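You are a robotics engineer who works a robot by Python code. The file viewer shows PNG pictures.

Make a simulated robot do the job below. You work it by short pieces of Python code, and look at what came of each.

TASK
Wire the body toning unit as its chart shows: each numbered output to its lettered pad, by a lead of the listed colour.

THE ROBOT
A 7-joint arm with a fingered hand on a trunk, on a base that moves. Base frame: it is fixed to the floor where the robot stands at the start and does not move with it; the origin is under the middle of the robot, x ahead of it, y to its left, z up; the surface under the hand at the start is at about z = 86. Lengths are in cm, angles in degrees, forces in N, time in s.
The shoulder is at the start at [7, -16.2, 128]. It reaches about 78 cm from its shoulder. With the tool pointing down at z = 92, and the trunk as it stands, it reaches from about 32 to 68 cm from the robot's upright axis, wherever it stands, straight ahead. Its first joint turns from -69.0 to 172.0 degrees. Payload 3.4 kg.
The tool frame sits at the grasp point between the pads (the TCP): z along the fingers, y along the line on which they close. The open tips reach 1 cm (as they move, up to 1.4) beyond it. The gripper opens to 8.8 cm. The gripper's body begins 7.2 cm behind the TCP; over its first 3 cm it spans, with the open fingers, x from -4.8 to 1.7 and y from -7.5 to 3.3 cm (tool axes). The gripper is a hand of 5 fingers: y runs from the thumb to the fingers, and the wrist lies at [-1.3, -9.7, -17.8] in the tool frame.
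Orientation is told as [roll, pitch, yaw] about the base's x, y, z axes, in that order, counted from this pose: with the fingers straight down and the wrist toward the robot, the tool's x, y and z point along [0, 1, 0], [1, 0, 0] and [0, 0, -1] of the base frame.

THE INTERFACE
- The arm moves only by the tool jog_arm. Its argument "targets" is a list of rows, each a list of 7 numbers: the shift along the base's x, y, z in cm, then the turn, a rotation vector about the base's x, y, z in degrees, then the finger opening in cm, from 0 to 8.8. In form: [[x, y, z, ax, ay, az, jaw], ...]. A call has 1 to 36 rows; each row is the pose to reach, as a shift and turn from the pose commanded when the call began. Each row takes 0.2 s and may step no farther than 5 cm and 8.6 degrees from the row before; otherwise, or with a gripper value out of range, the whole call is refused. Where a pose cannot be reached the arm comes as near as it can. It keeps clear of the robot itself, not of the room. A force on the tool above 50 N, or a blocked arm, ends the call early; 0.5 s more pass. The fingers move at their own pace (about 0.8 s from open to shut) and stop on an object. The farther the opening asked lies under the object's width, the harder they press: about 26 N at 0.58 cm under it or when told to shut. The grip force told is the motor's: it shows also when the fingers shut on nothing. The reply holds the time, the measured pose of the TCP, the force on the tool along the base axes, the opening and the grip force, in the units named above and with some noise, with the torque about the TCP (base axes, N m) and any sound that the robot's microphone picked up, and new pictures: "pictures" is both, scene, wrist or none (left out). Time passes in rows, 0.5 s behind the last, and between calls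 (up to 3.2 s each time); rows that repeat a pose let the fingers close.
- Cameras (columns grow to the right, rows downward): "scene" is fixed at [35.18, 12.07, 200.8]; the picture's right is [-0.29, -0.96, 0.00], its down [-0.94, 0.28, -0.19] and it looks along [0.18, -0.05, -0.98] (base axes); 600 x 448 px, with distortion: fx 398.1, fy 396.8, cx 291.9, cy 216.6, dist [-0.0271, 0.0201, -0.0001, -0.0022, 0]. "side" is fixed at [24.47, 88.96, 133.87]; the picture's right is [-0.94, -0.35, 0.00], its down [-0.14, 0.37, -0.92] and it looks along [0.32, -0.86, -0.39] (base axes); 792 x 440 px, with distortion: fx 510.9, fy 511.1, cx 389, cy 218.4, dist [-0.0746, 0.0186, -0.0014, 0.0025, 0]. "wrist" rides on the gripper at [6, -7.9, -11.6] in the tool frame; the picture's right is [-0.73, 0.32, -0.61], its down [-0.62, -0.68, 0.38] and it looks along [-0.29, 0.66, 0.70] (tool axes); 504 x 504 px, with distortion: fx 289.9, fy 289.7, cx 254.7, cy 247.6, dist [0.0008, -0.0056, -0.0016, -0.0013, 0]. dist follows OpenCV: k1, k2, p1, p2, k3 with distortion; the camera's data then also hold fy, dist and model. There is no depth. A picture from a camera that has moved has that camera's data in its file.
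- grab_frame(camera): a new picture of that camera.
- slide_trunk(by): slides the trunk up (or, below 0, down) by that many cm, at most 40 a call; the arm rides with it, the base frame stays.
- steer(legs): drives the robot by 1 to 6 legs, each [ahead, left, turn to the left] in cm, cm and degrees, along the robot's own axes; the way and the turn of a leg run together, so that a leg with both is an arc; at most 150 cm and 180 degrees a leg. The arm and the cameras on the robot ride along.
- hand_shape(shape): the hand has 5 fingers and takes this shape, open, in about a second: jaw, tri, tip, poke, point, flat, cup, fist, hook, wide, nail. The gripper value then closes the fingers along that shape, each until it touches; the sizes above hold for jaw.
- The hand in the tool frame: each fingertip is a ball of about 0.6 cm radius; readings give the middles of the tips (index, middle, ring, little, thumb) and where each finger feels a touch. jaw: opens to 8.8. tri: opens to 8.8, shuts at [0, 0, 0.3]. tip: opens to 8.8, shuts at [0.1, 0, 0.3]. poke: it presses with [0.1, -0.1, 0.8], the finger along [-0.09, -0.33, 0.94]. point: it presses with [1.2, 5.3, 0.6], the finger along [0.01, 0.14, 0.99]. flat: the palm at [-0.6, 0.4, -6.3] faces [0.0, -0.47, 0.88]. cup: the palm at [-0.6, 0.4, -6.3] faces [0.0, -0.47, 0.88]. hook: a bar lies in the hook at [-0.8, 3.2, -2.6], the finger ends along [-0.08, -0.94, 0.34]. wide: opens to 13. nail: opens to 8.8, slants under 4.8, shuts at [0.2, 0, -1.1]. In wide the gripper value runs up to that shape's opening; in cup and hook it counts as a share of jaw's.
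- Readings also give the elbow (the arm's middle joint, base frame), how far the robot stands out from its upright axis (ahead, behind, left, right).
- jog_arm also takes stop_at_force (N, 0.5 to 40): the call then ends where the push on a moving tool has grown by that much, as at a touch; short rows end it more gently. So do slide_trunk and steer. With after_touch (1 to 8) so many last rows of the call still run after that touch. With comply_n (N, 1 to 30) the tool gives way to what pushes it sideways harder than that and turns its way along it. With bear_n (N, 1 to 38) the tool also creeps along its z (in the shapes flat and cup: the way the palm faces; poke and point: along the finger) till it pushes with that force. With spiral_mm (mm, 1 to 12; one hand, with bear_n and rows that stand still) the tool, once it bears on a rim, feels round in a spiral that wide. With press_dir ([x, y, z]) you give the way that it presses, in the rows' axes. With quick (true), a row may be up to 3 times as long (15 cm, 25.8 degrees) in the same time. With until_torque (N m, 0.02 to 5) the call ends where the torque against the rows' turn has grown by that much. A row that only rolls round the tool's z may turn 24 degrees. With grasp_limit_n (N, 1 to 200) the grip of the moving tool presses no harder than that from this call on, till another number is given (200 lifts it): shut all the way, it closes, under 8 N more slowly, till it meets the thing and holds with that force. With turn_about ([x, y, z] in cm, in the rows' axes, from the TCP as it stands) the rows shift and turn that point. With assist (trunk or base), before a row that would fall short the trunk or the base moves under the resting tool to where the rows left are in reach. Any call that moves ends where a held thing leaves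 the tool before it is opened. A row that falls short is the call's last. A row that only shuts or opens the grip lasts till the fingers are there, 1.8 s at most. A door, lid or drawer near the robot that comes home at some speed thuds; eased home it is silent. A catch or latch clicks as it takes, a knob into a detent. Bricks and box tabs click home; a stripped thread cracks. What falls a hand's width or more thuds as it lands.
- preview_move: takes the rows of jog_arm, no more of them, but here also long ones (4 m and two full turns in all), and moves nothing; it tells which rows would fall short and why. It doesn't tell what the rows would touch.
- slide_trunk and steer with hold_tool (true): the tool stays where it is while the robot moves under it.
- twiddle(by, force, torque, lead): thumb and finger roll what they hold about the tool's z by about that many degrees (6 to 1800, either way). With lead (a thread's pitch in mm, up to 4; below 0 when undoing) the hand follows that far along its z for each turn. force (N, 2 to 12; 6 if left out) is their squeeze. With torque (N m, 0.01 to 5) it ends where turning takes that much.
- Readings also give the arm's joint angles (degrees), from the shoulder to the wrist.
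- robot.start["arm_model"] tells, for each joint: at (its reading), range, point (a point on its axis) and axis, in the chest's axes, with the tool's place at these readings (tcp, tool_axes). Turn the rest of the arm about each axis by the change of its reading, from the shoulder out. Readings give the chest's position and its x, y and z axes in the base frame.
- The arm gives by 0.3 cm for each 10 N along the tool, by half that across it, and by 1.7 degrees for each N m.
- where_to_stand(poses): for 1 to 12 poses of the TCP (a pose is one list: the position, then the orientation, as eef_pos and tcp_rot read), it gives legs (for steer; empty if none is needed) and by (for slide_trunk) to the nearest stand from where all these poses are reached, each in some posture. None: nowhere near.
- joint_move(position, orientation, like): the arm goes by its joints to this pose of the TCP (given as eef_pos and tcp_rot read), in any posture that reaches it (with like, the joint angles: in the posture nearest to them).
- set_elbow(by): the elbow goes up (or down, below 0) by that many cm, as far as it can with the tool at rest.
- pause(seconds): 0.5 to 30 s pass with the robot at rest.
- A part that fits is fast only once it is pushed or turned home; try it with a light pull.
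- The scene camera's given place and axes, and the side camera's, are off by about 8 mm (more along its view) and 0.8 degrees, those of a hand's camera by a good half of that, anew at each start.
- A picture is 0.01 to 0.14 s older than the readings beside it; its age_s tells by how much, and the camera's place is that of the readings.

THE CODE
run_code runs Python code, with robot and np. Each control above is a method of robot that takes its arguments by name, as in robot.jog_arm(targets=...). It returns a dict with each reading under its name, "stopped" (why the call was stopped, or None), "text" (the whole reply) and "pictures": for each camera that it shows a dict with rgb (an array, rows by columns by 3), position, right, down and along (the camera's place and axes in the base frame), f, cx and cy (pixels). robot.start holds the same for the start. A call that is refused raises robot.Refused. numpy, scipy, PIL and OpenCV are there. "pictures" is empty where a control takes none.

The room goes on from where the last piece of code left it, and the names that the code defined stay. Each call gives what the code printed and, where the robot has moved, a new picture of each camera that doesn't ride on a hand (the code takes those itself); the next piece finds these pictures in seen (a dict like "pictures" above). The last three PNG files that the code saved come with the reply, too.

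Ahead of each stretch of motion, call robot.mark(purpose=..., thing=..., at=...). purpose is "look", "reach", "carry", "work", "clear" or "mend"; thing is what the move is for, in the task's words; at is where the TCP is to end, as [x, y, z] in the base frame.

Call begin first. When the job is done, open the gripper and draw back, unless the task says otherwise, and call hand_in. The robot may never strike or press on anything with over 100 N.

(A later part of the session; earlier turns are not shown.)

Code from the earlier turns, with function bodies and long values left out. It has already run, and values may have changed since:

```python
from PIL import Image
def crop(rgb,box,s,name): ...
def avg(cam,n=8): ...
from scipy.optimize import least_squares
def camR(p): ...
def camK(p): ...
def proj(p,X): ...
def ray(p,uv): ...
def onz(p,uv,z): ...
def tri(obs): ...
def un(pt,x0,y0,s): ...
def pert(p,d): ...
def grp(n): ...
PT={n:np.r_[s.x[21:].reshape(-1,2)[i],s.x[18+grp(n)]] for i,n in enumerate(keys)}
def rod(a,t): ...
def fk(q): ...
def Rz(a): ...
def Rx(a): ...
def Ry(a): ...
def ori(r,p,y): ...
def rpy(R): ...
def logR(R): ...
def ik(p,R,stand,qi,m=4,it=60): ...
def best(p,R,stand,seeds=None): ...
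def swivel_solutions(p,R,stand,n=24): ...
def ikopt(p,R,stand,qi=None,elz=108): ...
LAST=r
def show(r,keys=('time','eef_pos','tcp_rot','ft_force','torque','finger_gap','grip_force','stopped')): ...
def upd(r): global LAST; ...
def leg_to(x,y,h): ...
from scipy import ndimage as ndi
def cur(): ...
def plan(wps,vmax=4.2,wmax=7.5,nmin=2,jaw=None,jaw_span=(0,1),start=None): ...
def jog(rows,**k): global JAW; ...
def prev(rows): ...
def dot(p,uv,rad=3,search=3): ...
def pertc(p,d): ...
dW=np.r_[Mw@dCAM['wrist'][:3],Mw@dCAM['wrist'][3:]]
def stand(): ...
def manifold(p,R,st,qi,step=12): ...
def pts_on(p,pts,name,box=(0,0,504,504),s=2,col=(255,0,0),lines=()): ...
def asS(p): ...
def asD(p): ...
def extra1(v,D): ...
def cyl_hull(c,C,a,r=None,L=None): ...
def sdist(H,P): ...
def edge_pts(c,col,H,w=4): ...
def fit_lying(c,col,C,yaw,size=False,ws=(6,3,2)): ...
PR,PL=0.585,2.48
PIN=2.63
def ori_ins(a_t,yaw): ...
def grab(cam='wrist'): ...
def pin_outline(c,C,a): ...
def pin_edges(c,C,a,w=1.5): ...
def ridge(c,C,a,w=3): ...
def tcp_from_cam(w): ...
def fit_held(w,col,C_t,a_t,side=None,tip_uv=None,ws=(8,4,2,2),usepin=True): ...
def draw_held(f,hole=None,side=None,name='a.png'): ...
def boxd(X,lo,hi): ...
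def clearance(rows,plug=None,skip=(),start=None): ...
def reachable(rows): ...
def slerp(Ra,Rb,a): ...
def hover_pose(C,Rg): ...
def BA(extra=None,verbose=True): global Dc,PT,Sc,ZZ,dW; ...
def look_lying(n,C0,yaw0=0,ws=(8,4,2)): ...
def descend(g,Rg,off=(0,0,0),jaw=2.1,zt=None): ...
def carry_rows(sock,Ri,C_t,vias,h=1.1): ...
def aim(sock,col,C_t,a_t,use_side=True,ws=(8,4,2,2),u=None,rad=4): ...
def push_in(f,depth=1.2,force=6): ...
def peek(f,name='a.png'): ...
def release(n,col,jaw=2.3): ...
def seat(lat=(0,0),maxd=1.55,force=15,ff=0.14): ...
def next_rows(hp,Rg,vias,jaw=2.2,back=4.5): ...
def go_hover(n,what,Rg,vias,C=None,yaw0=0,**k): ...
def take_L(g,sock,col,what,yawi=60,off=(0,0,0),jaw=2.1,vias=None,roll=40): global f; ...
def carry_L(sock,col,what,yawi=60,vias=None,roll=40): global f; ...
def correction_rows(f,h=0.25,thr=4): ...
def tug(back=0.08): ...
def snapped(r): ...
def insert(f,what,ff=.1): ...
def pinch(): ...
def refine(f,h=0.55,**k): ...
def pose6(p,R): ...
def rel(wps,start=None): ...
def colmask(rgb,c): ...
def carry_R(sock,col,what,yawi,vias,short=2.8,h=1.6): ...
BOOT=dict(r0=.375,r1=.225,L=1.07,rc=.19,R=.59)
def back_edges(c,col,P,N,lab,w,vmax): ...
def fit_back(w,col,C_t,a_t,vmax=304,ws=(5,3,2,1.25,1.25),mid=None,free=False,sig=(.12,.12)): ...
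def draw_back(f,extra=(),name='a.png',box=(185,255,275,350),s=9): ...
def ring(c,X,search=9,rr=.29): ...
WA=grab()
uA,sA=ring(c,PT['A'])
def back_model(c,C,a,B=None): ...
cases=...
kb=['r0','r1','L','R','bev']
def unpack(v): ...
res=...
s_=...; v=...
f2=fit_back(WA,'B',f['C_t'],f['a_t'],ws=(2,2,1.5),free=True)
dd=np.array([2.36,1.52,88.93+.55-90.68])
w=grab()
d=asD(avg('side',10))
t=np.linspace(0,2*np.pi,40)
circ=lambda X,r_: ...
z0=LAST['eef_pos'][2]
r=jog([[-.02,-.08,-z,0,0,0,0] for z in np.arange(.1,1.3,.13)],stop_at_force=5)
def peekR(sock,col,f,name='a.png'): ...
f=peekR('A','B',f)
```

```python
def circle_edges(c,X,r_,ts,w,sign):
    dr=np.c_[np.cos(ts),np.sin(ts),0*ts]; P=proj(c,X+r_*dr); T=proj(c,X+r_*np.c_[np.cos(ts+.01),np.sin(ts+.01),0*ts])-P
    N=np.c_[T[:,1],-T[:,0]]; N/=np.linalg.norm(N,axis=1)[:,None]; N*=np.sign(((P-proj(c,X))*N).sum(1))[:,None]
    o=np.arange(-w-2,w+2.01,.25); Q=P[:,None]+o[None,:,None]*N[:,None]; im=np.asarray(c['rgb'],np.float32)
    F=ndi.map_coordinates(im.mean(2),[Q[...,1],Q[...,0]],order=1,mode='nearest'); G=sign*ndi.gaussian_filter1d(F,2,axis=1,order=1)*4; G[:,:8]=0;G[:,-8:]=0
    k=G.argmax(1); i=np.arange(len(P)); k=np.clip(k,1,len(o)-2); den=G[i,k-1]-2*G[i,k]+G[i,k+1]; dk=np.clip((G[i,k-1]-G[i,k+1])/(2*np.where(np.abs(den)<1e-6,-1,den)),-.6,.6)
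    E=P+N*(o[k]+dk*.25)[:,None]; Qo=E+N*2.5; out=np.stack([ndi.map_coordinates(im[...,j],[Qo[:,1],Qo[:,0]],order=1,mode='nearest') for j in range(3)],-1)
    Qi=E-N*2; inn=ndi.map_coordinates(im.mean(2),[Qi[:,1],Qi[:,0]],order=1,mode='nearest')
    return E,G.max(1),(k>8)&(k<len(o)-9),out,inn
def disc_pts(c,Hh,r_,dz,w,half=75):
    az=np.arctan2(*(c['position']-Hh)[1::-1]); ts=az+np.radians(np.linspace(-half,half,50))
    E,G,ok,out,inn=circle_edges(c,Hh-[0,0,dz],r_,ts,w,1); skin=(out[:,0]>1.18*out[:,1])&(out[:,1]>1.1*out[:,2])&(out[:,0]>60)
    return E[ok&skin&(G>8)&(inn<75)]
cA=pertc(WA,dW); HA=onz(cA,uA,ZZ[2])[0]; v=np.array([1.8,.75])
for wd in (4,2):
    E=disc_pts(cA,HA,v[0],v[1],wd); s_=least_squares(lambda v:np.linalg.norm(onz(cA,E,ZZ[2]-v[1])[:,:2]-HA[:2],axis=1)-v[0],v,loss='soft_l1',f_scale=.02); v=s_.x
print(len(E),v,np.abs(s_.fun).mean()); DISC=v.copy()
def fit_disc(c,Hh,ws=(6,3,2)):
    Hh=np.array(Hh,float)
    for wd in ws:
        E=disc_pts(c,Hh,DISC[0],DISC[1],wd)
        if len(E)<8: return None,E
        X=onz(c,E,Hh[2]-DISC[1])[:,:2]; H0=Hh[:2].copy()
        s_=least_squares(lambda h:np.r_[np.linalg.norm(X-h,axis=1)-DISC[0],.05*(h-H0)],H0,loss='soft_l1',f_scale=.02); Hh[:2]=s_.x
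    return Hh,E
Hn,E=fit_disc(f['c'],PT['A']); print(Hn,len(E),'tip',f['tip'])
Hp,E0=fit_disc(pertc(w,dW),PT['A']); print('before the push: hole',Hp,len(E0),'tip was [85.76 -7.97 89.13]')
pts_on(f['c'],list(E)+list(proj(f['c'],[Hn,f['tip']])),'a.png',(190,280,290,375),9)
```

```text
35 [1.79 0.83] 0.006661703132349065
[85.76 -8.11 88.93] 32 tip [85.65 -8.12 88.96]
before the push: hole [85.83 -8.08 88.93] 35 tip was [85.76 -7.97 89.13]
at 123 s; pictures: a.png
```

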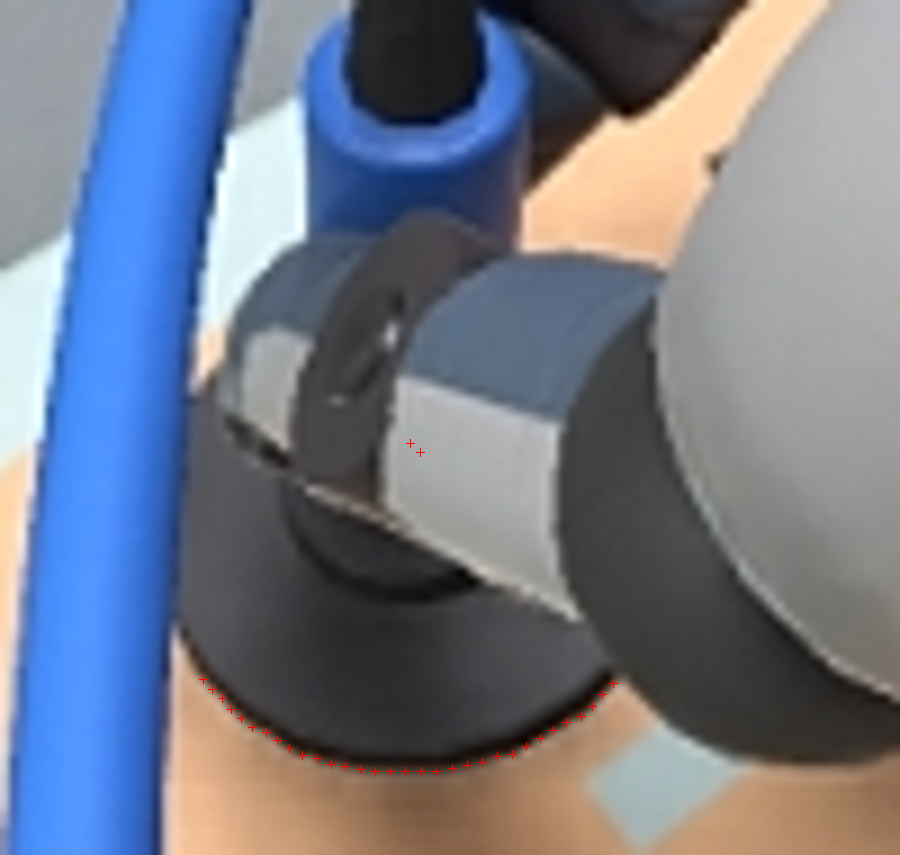

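```python
robot.mark(purpose='mend',thing='blue plug into pad A',at=(PT['A']+[0,0,3]).round(1).tolist())
f['H']=Hn+[0.03,0,0]
rows=correction_rows(f,h=0.35); rows=[np.r_[0,0,.2,0,0,0,0]]+[rw+[0,0,max(0,.3-rw[2]),0,0,0,0] for rw in rows]
r=jog(rows); show(r)
def aimR(sock,col,C_t,a_t,ws=(4,3,2,2,1.5),name='a.png',vis=False):
    w=grab(); d=asD(avg('side',8)); f=fit_back(w,col,C_t,a_t,ws=ws); Hh,E=fit_disc(f['c'],PT[sock])
    if vis:
        u,sc=ring(f['c'],PT[sock]); print('ring',onz(f['c'],u,ZZ[2])[0],round(sc)); 
        if Hh is None or sc>40: Hh=onz(f['c'],u,ZZ[2])[0]
    f.update(H=Hh if Hh is not None else PT[sock],sock=sock,col=col,w=w,d=d); f['rd']=ridge(d,f['C'],f['a'],2)
    um=proj(d,[f['C']+f['a']*(PL/2+.45),f['C']+f['a']*(PIN-.25)]).mean(0); sc=np.linalg.norm(f['C']-d['position'])/d['f']
    print({k:f[k] for k in ('a','C_t','a_t','tip','n','bias')},'\n  hole',Hh,len(E),'map',PT[sock],'err',f['H']-f['tip'],'| side: pin right of fit by',round(float((f['rd'][0]-um)[0]*sc),2),'contrast',round(f['rd'][2]))
    im=draw_back(f,list(proj(f['c'],[f['H'],f['tip']]))+list(E[::4]),None,(175,250,285,375),5); u=proj(d,PT[sock])[0]; x0,y0=int(u[0])-20,int(u[1])-30
    im2=pts_on(d,proj(d,[f['tip'],PT[sock]]),None,(x0,y0,x0+40,y0+40),15); im2=np.vstack([im2,np.zeros((25,600,3),np.uint8)])
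    Image.fromarray(np.hstack([im,im2])).save(name); return f
f=aimR('A','B',f['C_t'],f['a_t'])
```

```text
time=124.4 | eef_pos=[85.62, -8.14, 91.94] | tcp_rot=[39.0, -2.8, -54.5] | ft_force=[0.1, -0.4, 0.0] | torque=[-0.01, -0.01, -0.02] | finger_gap=0.39 | grip_force=11.9 | stopped=None
{'a': array([ 0.11, -0.15, -0.98]), 'C_t': array([0.17, 0.08, 0.45]), 'a_t': array([-0.62,  0.13,  0.77]), 'tip': array([86.32, -8.35, 89.12]), 'n': 74, 'bias': [0.06, -0.26, -0.28, -0.02, 0.38]} 
  hole [85.77 -8.03 88.93] 41 map [85.72 -8.05 88.93] err [-0.55  0.33 -0.19] | side: pin right of fit by 0.12 contrast 81
at 124 s; pictures: scene, side, a.png
```

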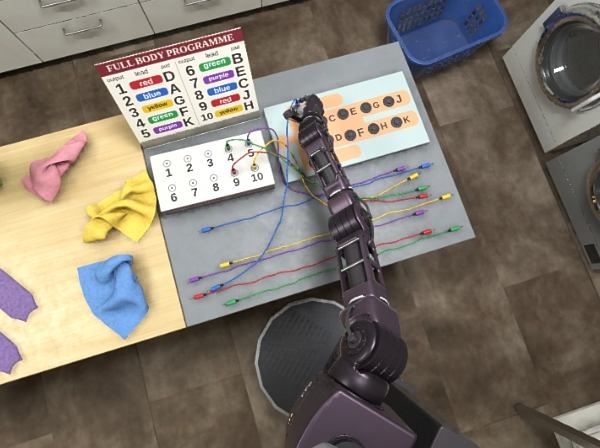

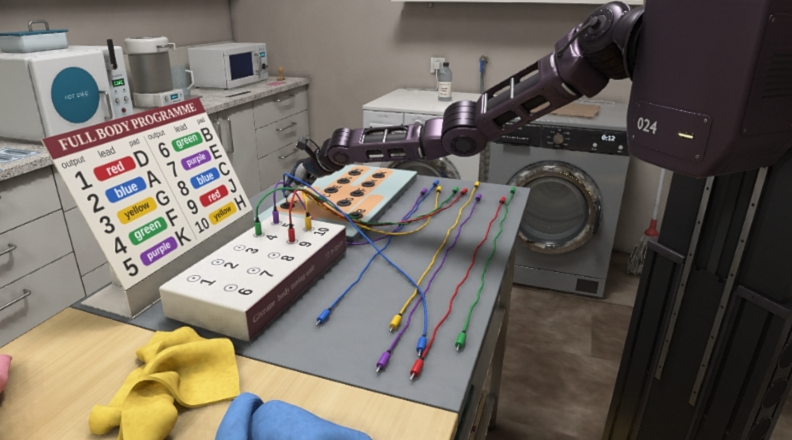

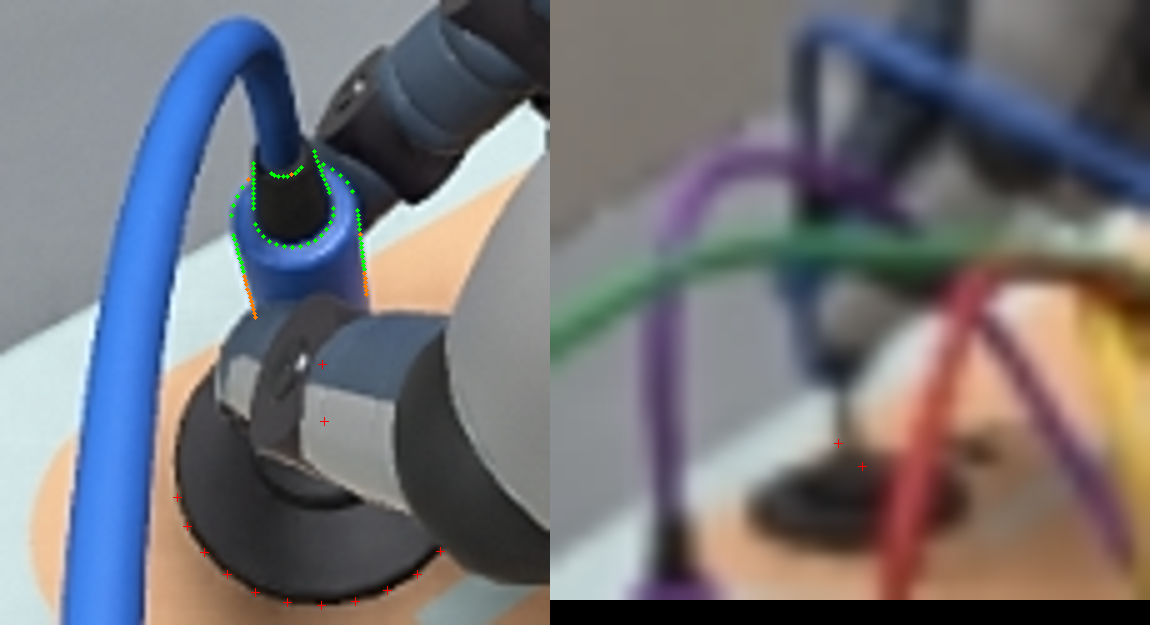

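```python
print(LAST['fingertips'][0],LAST['fingertips'][4],LAST.get('touch'))
r=upd(robot.pause(seconds=1)); print(r['grip_force'],r['fingertips'][0],r['fingertips'][4],r.get('touch'))
f=aimR('A','B',f['C_t'],f['a_t'])
```

```text
[0.28, 0.86, 0.37] [0.01, -1.06, 0.22] [[0.16, 0.58, 0.39], None, None, None, [0.09, -0.79, 0.22]]
11.8 [0.32, 0.78, 0.39] [0.04, -1.11, 0.23] [[0.34, 0.5, 0.42], None, None, None, [0.17, -0.75, 0.24]]
{'a': array([ 0.01, -0.07, -1.  ]), 'C_t': array([ 0.25, -0.01,  0.43]), 'a_t': array([-0.65,  0.01,  0.76]), 'tip': array([86.06, -8.02, 89.16]), 'n': 69, 'bias': [0.03, -0.1, -0.11, -0.16, 0.07]} 
  hole [85.78 -8.02 88.93] 35 map [85.72 -8.05 88.93] err [-0.28 -0.   -0.23] | side: pin right of fit by 0.0 contrast 74
at 126 s; pictures: scene, side, a.png
```

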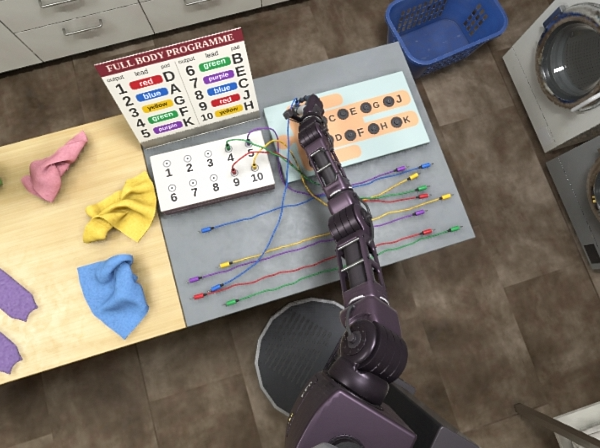

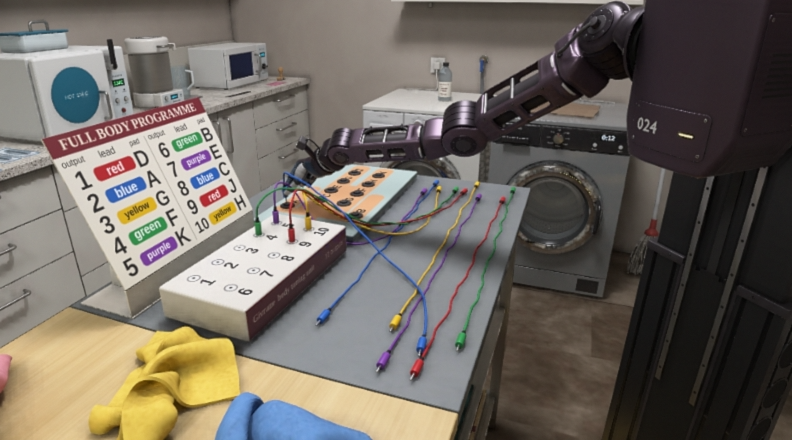

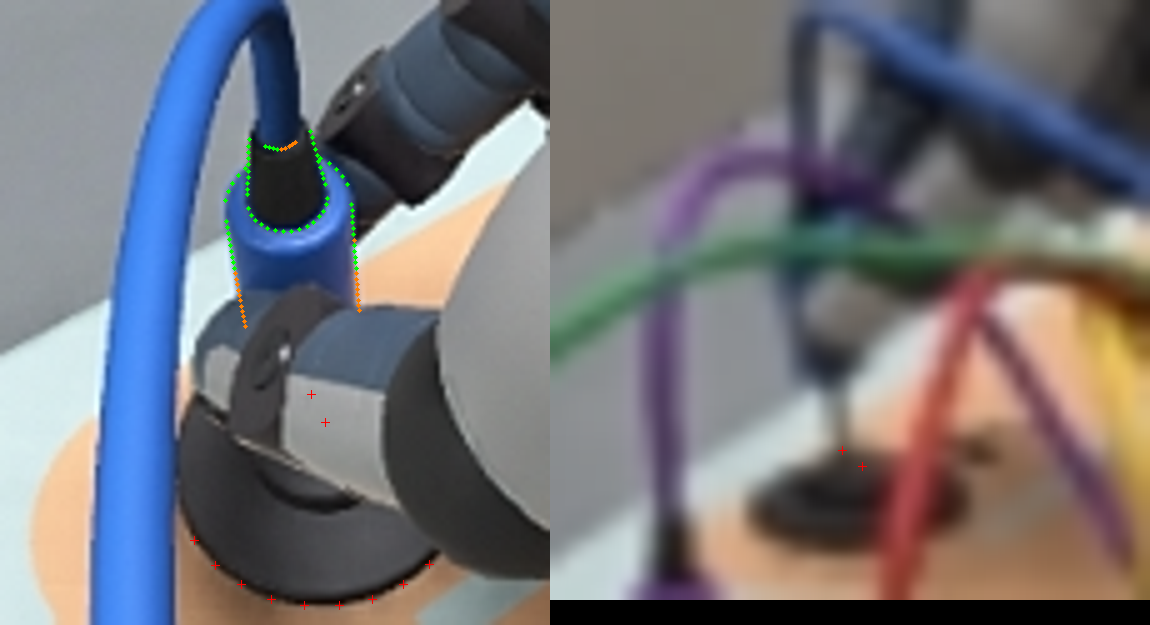

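```python
robot.mark(purpose='work',thing='blue plug into pad A',at=(PT['A']+[0,0,1.4]).round(1).tolist())
z0=LAST['eef_pos'][2]
rows=[[-.15,0,0,0,0,0,0],[-.28,0,0,0,0,0,0],[-.28,0,-.03,0,0,0,0]]+[[-.28,0,-z,0,0,0,0] for z in np.arange(.12,1.15,.11)]
r=jog(rows,stop_at_force=4); show(r); print('down',z0-r['eef_pos'][2],r.get('touch'))
f=aimR('A','B',f['C_t'],f['a_t'])
```

```text
time=128.2 | eef_pos=[85.47, -8.34, 91.69] | tcp_rot=[39.1, -3.0, -54.5] | ft_force=[0.2, -2.3, 1.6] | torque=[-0.08, -0.07, -0.02] | finger_gap=0.33 | grip_force=20.9 | stopped=stopped in row 10: the force on the tool changed by as much as was asked; the commanded pose now lies on the row's line, as far along as the tool got
down 0.2600000000000051 [[0.03, 0.45, 0.39], None, None, None, [0.3, -0.64, 0.22]]
{'a': array([ 0.  ,  0.01, -1.  ]), 'C_t': array([0.26, 0.02, 0.36]), 'a_t': array([-0.62, -0.06,  0.78]), 'tip': array([85.73, -8.19, 88.82]), 'n': 70, 'bias': [-0.02, -0.07, -0.09, -0.14, 0.82]} 
  hole [85.76 -8.16 88.93] 27 map [85.72 -8.05 88.93] err [0.04 0.03 0.1 ] | side: pin right of fit by -0.1 contrast 66
at 128 s; pictures: scene, side, a.png
```

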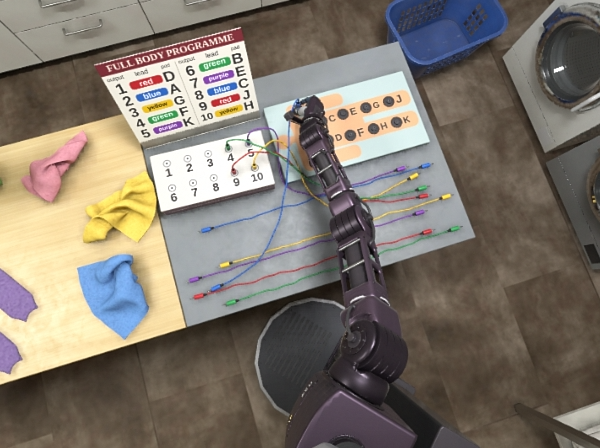

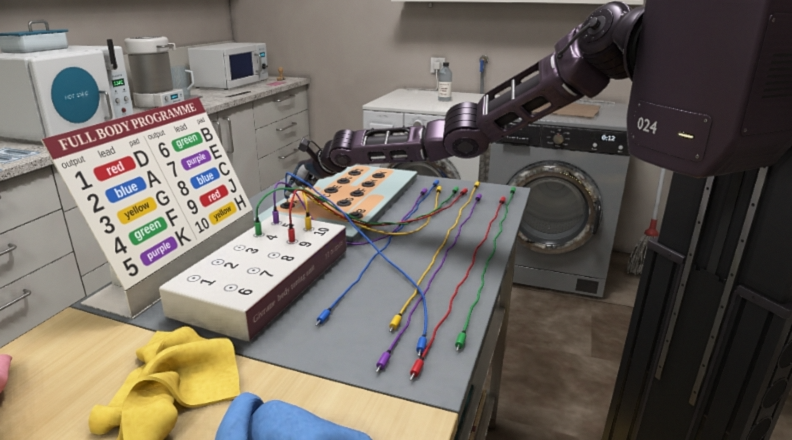

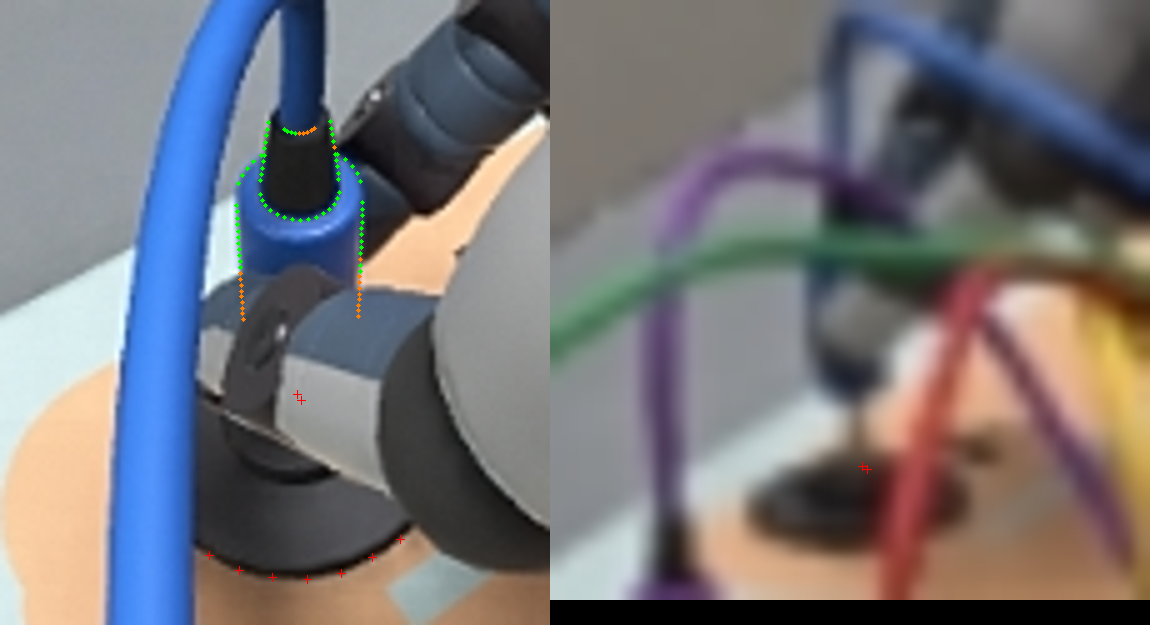

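```python
z1=LAST['eef_pos'][2]
r=jog([[0,0,0,0,0,0,0]]*3,bear_n=16,press_dir=[0,0,-1],spiral_mm=3); print(r['text']); print('down',z1-r['eef_pos'][2])
f=aimR('A','B',f['C_t'],f['a_t'])
```

```text
time: 133.3
eef_pos: [85.66, -8.26, 90.43]
tcp_rot: [40.7, 0.1, -53.8]
ft_force: [-3.1, 2.1, 4.6]
mean force: [1.19, -0.87, 5.38]
torque: [0.02, -0.02, -0.03]
finger_gap: 0.26
grip_force: 25.8
shape: tip
fingertips: [[0.12, 0.71, 0.36], [-0.74, -0.23, -4.97], [-2.08, -0.3, -5.47], [-3.14, -0.38, -5.88], [0.04, -0.96, 0.22]]
touch: [[0.14, 0.48, 0.43], -, -, -, [0.1, -0.71, 0.22]]
joint angles: [33.5, 44.1, 7.4, 29.0, 7.1, -27.4, 84.9]
elbow: [44.93, -6.64, 111.09]
joints allow a turn about the tool's z of: [10.0, -20.0]
the tool went since the first touch: [0.23, 0.03, -1.2]
trunk travel left (down, up): [-76.7, 17.3]
robot x, y, heading: [3.37, 6.75, 42.6]
stands out: [51.6, 26.1, 26.1, 69.9]
chest position: [3.46, 6.74, 128.01]
chest axes: [[0.7366, 0.6763, 0.0005], [-0.6763, 0.7366, 0.0012], [0.0004, -0.0012, 1.0]]
heard: snap
stopped in row 3: it sank and bears again, or is held from two sides; the commanded pose is now the measured one
down 1.259999999999991
{'a': array([-0.  , -0.01, -1.  ]), 'C_t': array([0.17, 0.02, 0.31]), 'a_t': array([-0.66,  0.01,  0.75]), 'tip': array([85.78, -8.08, 87.56]), 'n': 67, 'bias': [0.08, -0.09, -0.15, -0.04, 0.34]} 
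  hole [85.71 -8.   88.93] 26 map [85.72 -8.05 88.93] err [-0.07  0.08  1.36] | side: pin right of fit by -0.02 contrast 7
at 133 s; pictures: scene, side, a.png
```

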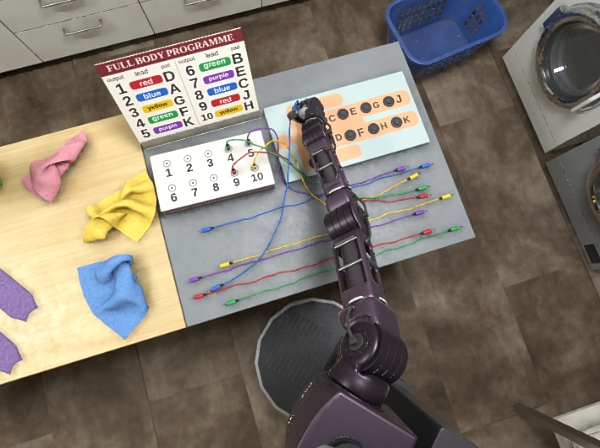

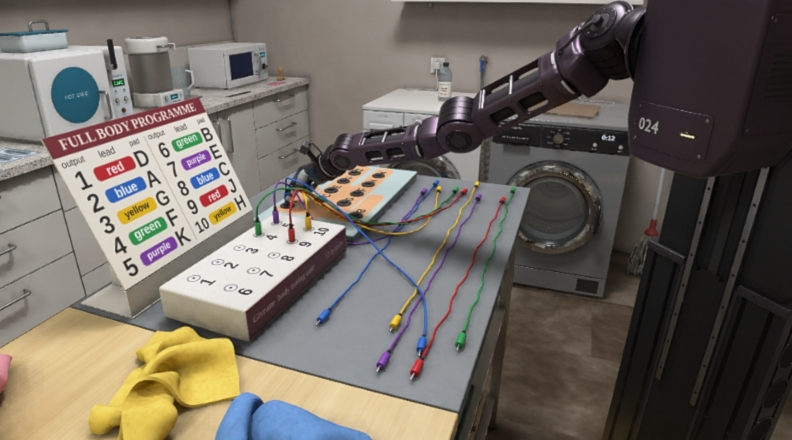

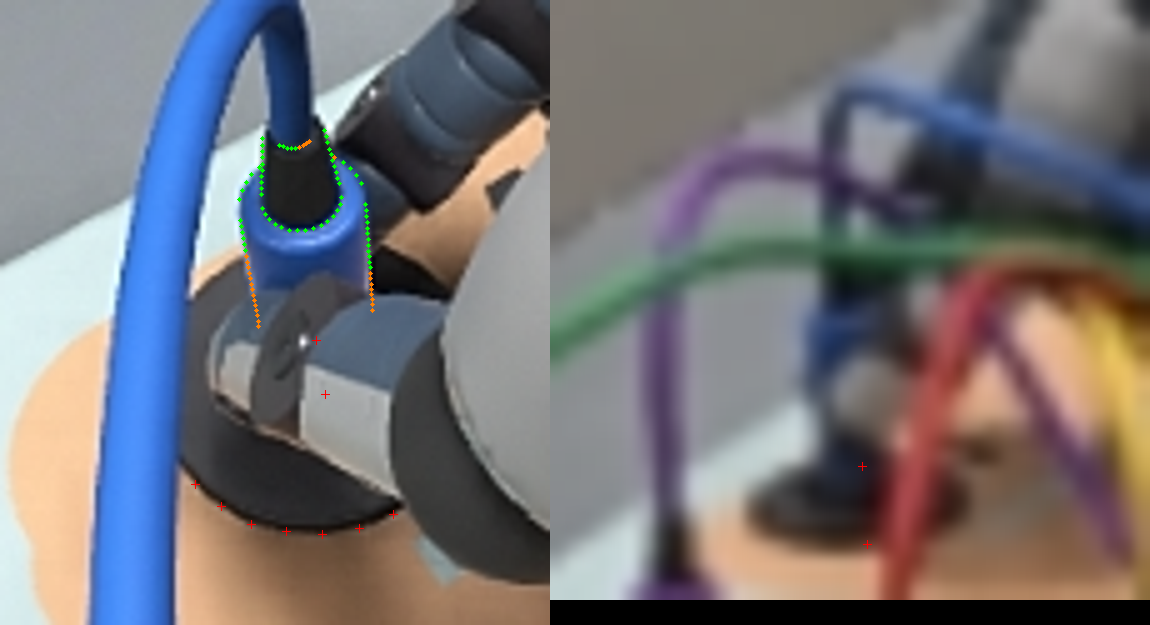

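```python
def tug(F=None):
    F=max(LAST['ft_force'][2],0) if F is None else F; z0=LAST['eef_pos'][2]; D=0.06*F+0.18; lat=np.clip(np.array(LAST['ft_force'][:2])*.02,-.15,.15)
    r=jog([np.r_[lat*a,D*a,0,0,0,0] for a in (.35,.65,.85,1,1,1)]); Fz=r['mean force'][2]
    if Fz>-1.0 and r['eef_pos'][2]-z0<.35:
        D=(Fz+2.5)/17; r=jog([[0,0,D*a,0,0,0,0] for a in (.6,1,1,1)]); Fz=r['mean force'][2]
    print('pull',r['mean force'],'rise',round(r['eef_pos'][2]-z0,2),r.get('heard')); return Fz<-.8 and r['eef_pos'][2]-z0<.45
if tug():
    release('A','B'); f=aimR('A','B',f['C_t'],f['a_t'],name='b.png')
    p,R=cur(); Rg=ori(-45,0,0.5); hp=hover_pose(PT['G2R'],Rg)
    rows=next_rows(hp,Rg,[([68,-20,101],.3),([50,-33,100],.7)],jaw=2.3); print(len(rows),clearance(rows[2:]),reachable(rows))
```

```text
pull [-0.55, -1.88, -2.84] rise 0.11 None
time=136.0 | eef_pos=[85.61, -8.15, 90.46] | tcp_rot=[40.6, 0.2, -53.9] | ft_force=[-0.5, 0.5, -0.7] | torque=[-0.03, -0.03, -0.04] | finger_gap=2.67 | grip_force=0.1 | stopped=None
{'a': array([ 0.03, -0.03, -1.  ]), 'C_t': array([0.04, 0.11, 0.25]), 'a_t': array([-0.65,  0.05,  0.76]), 'tip': array([85.88, -8.  , 87.67]), 'n': 70, 'bias': [0.12, -0.11, -0.3, -0.1, 0.2]} 
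  hole None 0 map [85.72 -8.05 88.93] err [-0.16 -0.05  1.26] | side: pin right of fit by -0.17 contrast 2
19 {} True
at 136 s; pictures: scene, side, b.png
```

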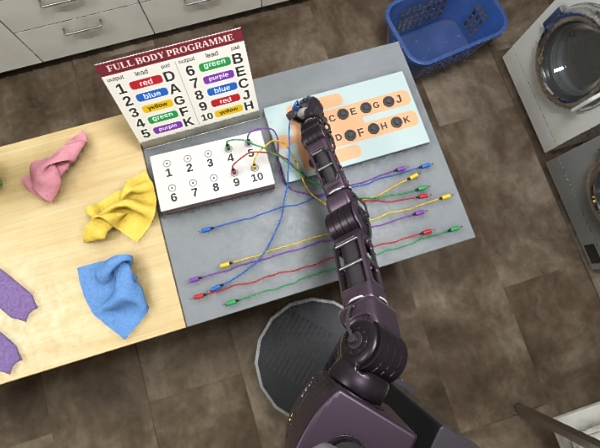

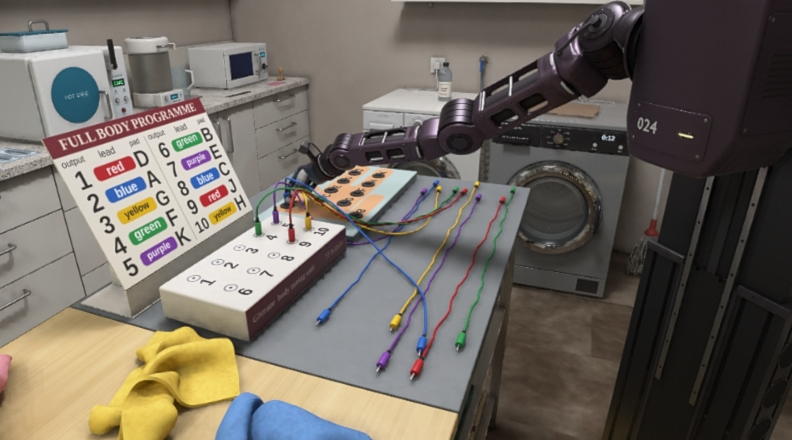

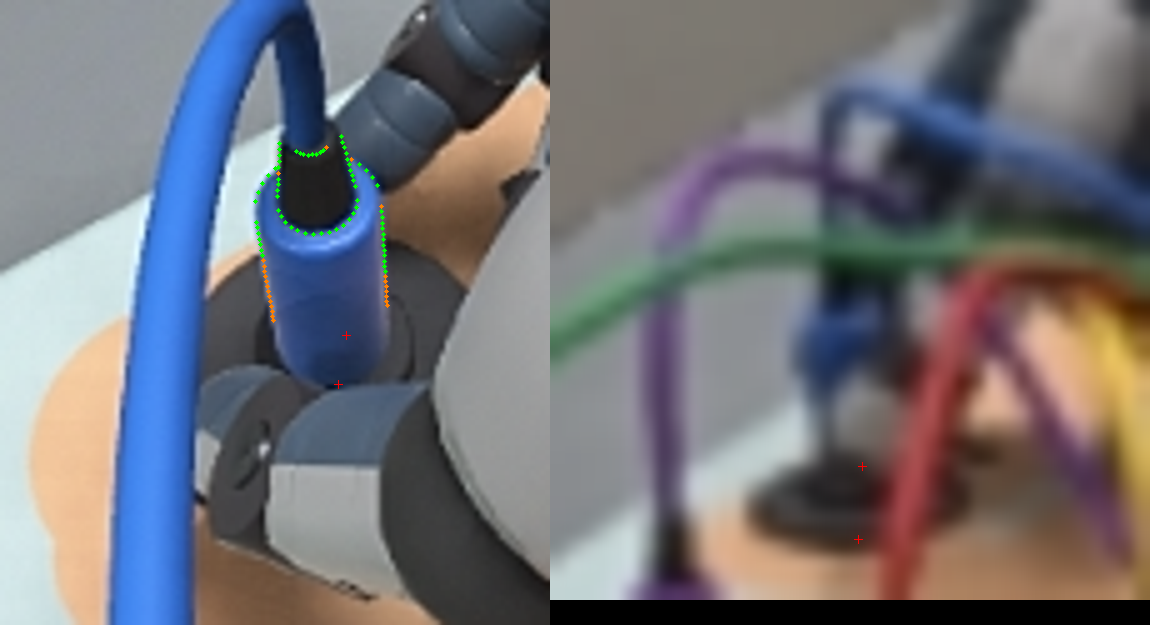

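```python
robot.mark(purpose='reach',thing='green lead, plug for pad B',at=(PT['G2R']+[0,0,.4]).round(1).tolist())
r=jog(rows); show(r); print(r['joint angles'],r['elbow'],r.get('heard')); g=look_lying('G2R',PT['G2R'])
```

```text
time=140.9 | eef_pos=[36.82, -40.27, 89.96] | tcp_rot=[-45.0, -0.2, 0.7] | ft_force=[-0.1, 0.7, 0.2] | torque=[0.0, 0.01, -0.01] | finger_gap=2.66 | grip_force=0.0 | stopped=None
[-52.9, -0.5, 66.2, 108.3, 11.7, -34.9, -14.8] [3.38, -18.07, 108.45] None
G2R at [ 37.31 -41.86  86.62] yaw 0.4 inliers 63 expected [ 37.33 -41.89  86.62]
at 141 s; pictures: scene, side, a.png
```

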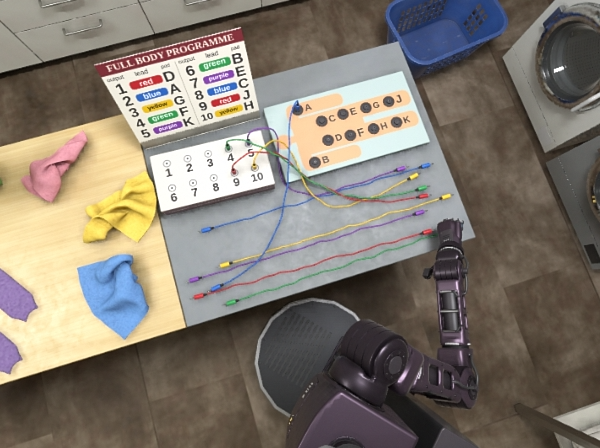

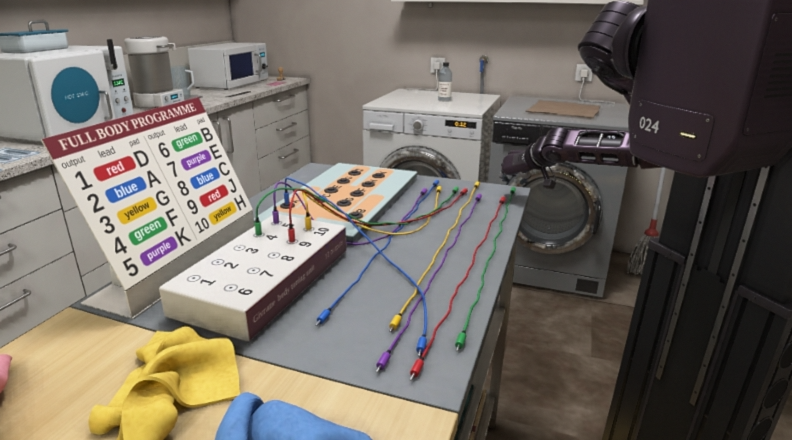

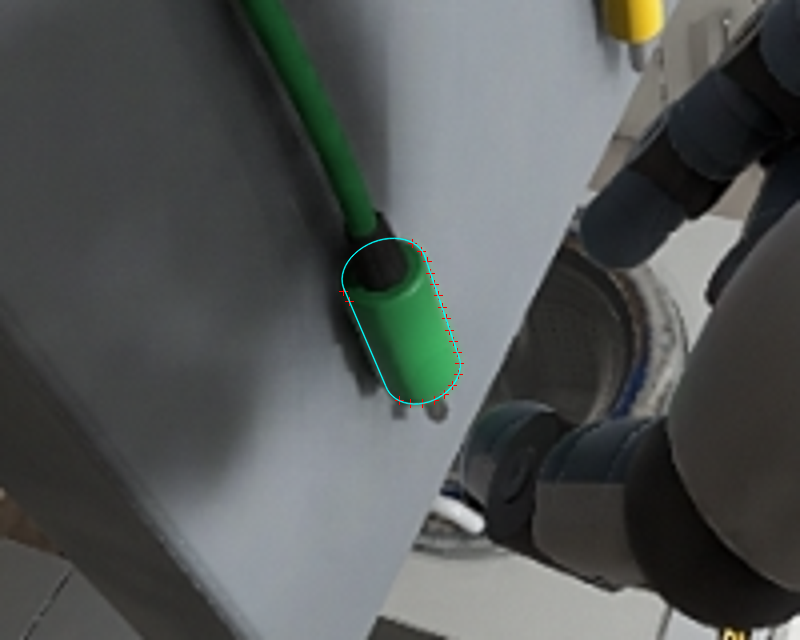

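```python
def pinch():
    r=jog([[0,0,0,0,0,0,0.0]]*2); show(r); a,b=r['fingertips'][0],r['fingertips'][4]; print('touch',r.get('touch'),a,b); return 1.5<a[1]-b[1]<2.7 and r['finger_gap']<1.3 and r['grip_force']>4
def aimR(sock,col,C_t,a_t,ws=(5,4,3,2,2,1.5),name='a.png',vis=False):
    d=asD(avg('side',8)); w=grab(); f=None
    for dC,da in [((0,0,0),(0,0,0)),((.15,-.1,0),(0,0,0)),((-.15,.1,0),(0,0,0)),((0,0,0),(0,.12,0)),((0,0,0),(0,-.12,0))]:
        f1=fit_back(w,col,C_t+dC,a_t+da,ws=ws)
        if f is None or f1['n']>f['n']: f=f1
        if f['n']>=64: break
    Hh,E=fit_disc(f['c'],PT[sock])
    f.update(H=Hh if Hh is not None else PT[sock],sock=sock,col=col,w=w,d=d,nE=len(E)); f['rd']=ridge(d,f['C'],f['a'],2)
    um=proj(d,[f['C']+f['a']*(PL/2+.45),f['C']+f['a']*(PIN-.25)]).mean(0); sc=np.linalg.norm(f['C']-d['position'])/d['f']
    print({k:f[k] for k in ('a','C_t','a_t','tip','n','bias')},'\n  hole',Hh,len(E),'map',PT[sock],'err',f['H']-f['tip'],'| side: pin right of fit by',round(float((f['rd'][0]-um)[0]*sc),2),'contrast',round(f['rd'][2]))
    im=draw_back(f,list(proj(f['c'],[f['H'],f['tip']]))+list(E[::4]),None,(175,250,285,385),5); u=proj(d,PT[sock])[0]; x0,y0=int(u[0])-20,int(u[1])-32
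    im2=pts_on(d,proj(d,[f['tip'],PT[sock]]),None,(x0,y0,x0+40,y0+45),15)
    Image.fromarray(np.hstack([im,im2])).save(name); return f
CR,AR=np.array([.25,-.03,.38]),np.array([-.69,0,.72])
def take_R(g,sock,col,what,yawi,vias,off=(0,0,0),jaw=2.3):
    global f
    r=descend(g,ori(-45,0,g['yaw']),off=off,jaw=jaw,zt=87.0)
    if not(abs(r['eef_pos'][2]-86.97)<0.22 and pinch()): print('CHECK GRASP'); pts_on(grab(),[],'a.png',(140,220,340,380),4); return
    p=cur()[0]
    if carry_R(sock,col,what,yawi,[(p+[0,.4,2.5],0)]+vias(p),short=0.1,h=1.2): f=aimR(sock,col,CR,AR)
take_R(g,'B','G','green lead, plug to pad B',-35,lambda p:[(p+[4,6,8.5],.12),([54,-23,101],.55)])
```

```text
time=143.6 | eef_pos=[37.35, -41.66, 86.86] | tcp_rot=[-44.9, 0.0, 0.3] | ft_force=[0.0, 0.6, -1.0] | torque=[-0.01, -0.02, -0.02] | finger_gap=1.79 | grip_force=16.8 | stopped=stopped in row 9: the force on the tool changed by as much as was asked; the commanded pose now lies on the row's line, as far along as the tool got
touch [[0.1, 0.6, 0.08], None, None, None, [0.12, -0.64, 0.09]] None
time=144.5 | eef_pos=[37.32, -41.64, 86.87] | tcp_rot=[-44.9, 0.1, 0.4] | ft_force=[0.5, 0.7, 2.3] | torque=[0.0, 0.01, 0.0] | finger_gap=1.33 | grip_force=11.6 | stopped=None
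touch [[0.08, 0.71, 0.26], None, None, None, [0.13, -0.58, 0.09]] [0.07, 0.99, 0.22] [0.03, -0.97, 0.13]
CHECK GRASP
at 144 s; pictures: scene, side, a.png
```

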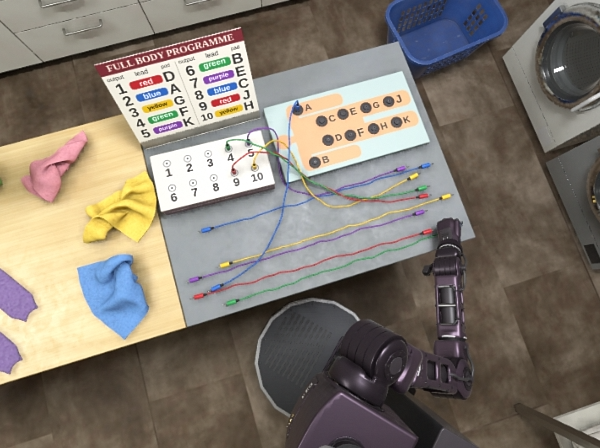

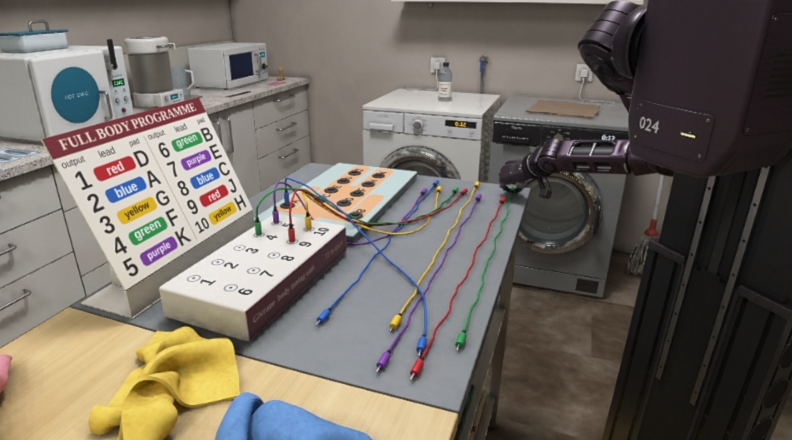

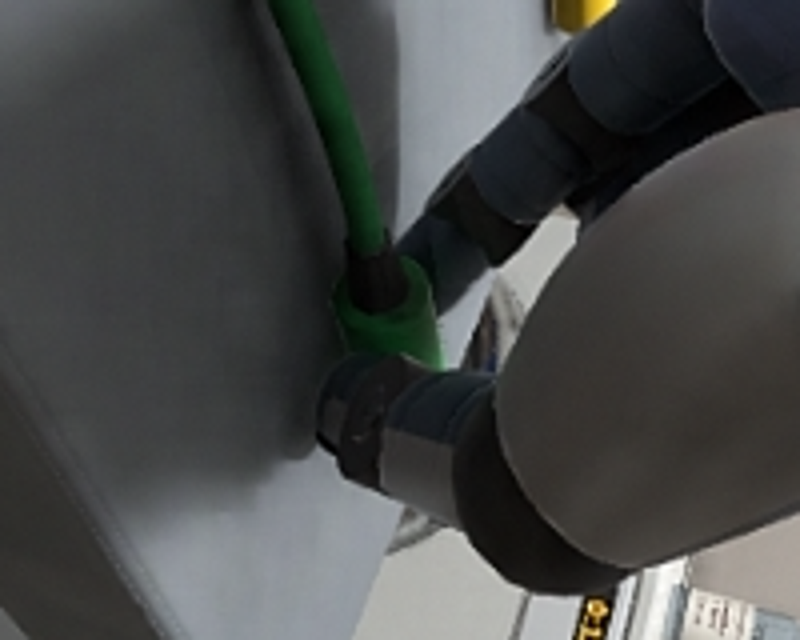

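```python
def pinch():
    r=jog([[0,0,0,0,0,0,0.0]]*2); show(r); a,b=r['fingertips'][0],r['fingertips'][4]; print('touch',r.get('touch'),a,b); return 1.5<a[1]-b[1]<2.7 and r['grip_force']>4
p=cur()[0]
if carry_R('B','G','green lead, plug to pad B',-35,[(p+[0,.4,2.5],0),(p+[4,6,8.5],.12),([54,-23,101],.55)],short=.1,h=1.2): f=aimR('B','G',CR,AR)
```

```text
18 {'board': (2.1, 14, 21)}
time=149.3 | eef_pos=[68.11, -8.26, 92.99] | tcp_rot=[44.7, 0.3, -34.9] | ft_force=[-0.7, -0.8, -0.6] | torque=[0.0, -0.03, 0.0] | finger_gap=1.19 | grip_force=11.7 | stopped=None
[-14.4, 26.0, 44.9, 96.1, 31.9, -47.4, 55.6] [26.22, -14.73, 101.56] None
{'a': array([-0.02,  0.  , -1.  ]), 'C_t': array([0.08, 0.09, 0.56]), 'a_t': array([-0.71, -0.01,  0.7 ]), 'tip': array([68.26, -7.84, 89.84]), 'n': 60, 'bias': [-0.03, -0.14, -0.84, -0.06, 0.1]} 
  hole [68.13 -7.96 88.93] 37 map [68.23 -8.06 88.93] err [-0.13 -0.12 -0.91] | side: pin right of fit by 0.16 contrast 65
at 149 s; pictures: scene, side, a.png
```

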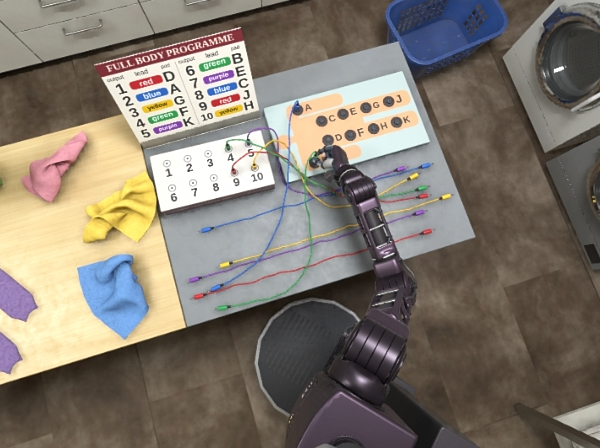

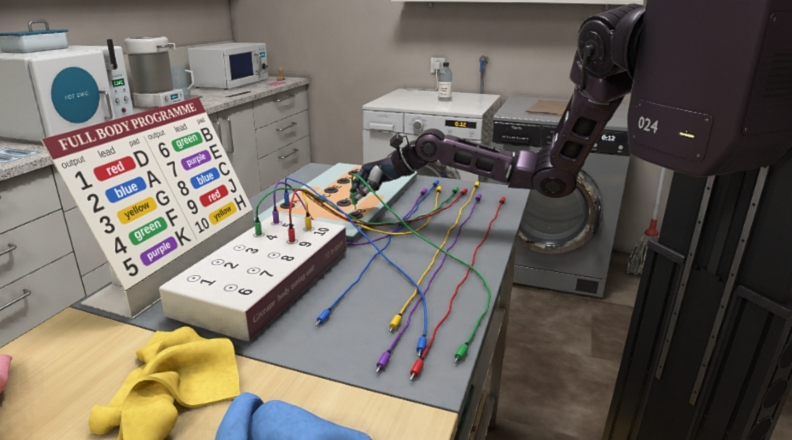

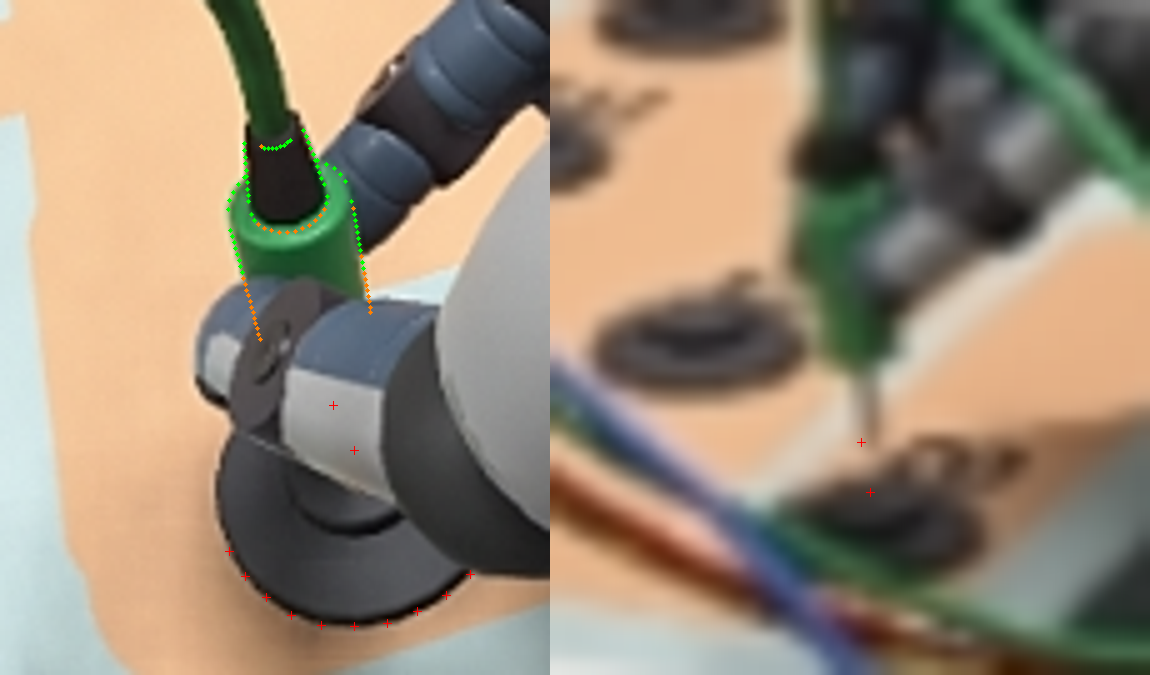

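```python
def insertR(f,what,e=None,h=0.15,jaw=2.3):
    robot.mark(purpose='work',thing=what,at=(f['H']+[0,0,1.4]).round(1).tolist())
    if e is not None: f['H']=np.r_[f['tip'][:2]+e,f['H'][2]]
    z0=LAST['eef_pos'][2]; r=jog(correction_rows(f,h=h,thr=5.5),stop_at_force=4)
    r=jog([[0,0,0,0,0,0,0]]*3,bear_n=17,press_dir=[0,0,-1],spiral_mm=3.5); show(r)
    dep=f['H'][2]-(f['tip'][2]+r['eef_pos'][2]-z0); print('went',r.get('the tool went since the first touch'),'depth',round(dep,2),r.get('heard'))
    ok=snapped(r) and tug()
    if ok: release(f['sock'],f['col'],jaw)
    f2=aimR(f['sock'],f['col'],f['C_t'],f['a_t']); print('OK' if ok else 'NOT DONE'); return ok,f2
ok,f=insertR(f,'green plug into pad B',e=np.array([-.05,-.12]))
```

```text
time=165.3 | eef_pos=[67.72, -8.9, 89.4] | tcp_rot=[45.9, -0.7, -35.0] | ft_force=[0.1, -0.2, 0.4] | torque=[0.0, -0.04, -0.01] | finger_gap=0.91 | grip_force=24.9 | stopped=stopped in row 3: it sank and bears again, or is held from two sides; the commanded pose is now the measured one
went [-0.25, -0.31, -2.57] depth 2.68 None
{'a': array([-0.14,  0.07, -0.99]), 'C_t': array([-0.23, -0.13,  0.56]), 'a_t': array([-0.73, -0.17,  0.66]), 'tip': array([67.21, -8.38, 86.27]), 'n': 19, 'bias': [-1.11, 0.04, 0.07, -0.04, -0.11]} 
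  hole [68.15 -7.97 88.93] 34 map [68.23 -8.06 88.93] err [0.95 0.4  2.65] | side: pin right of fit by 1.12 contrast 0
NOT DONE
at 165 s; pictures: scene, side, a.png
```

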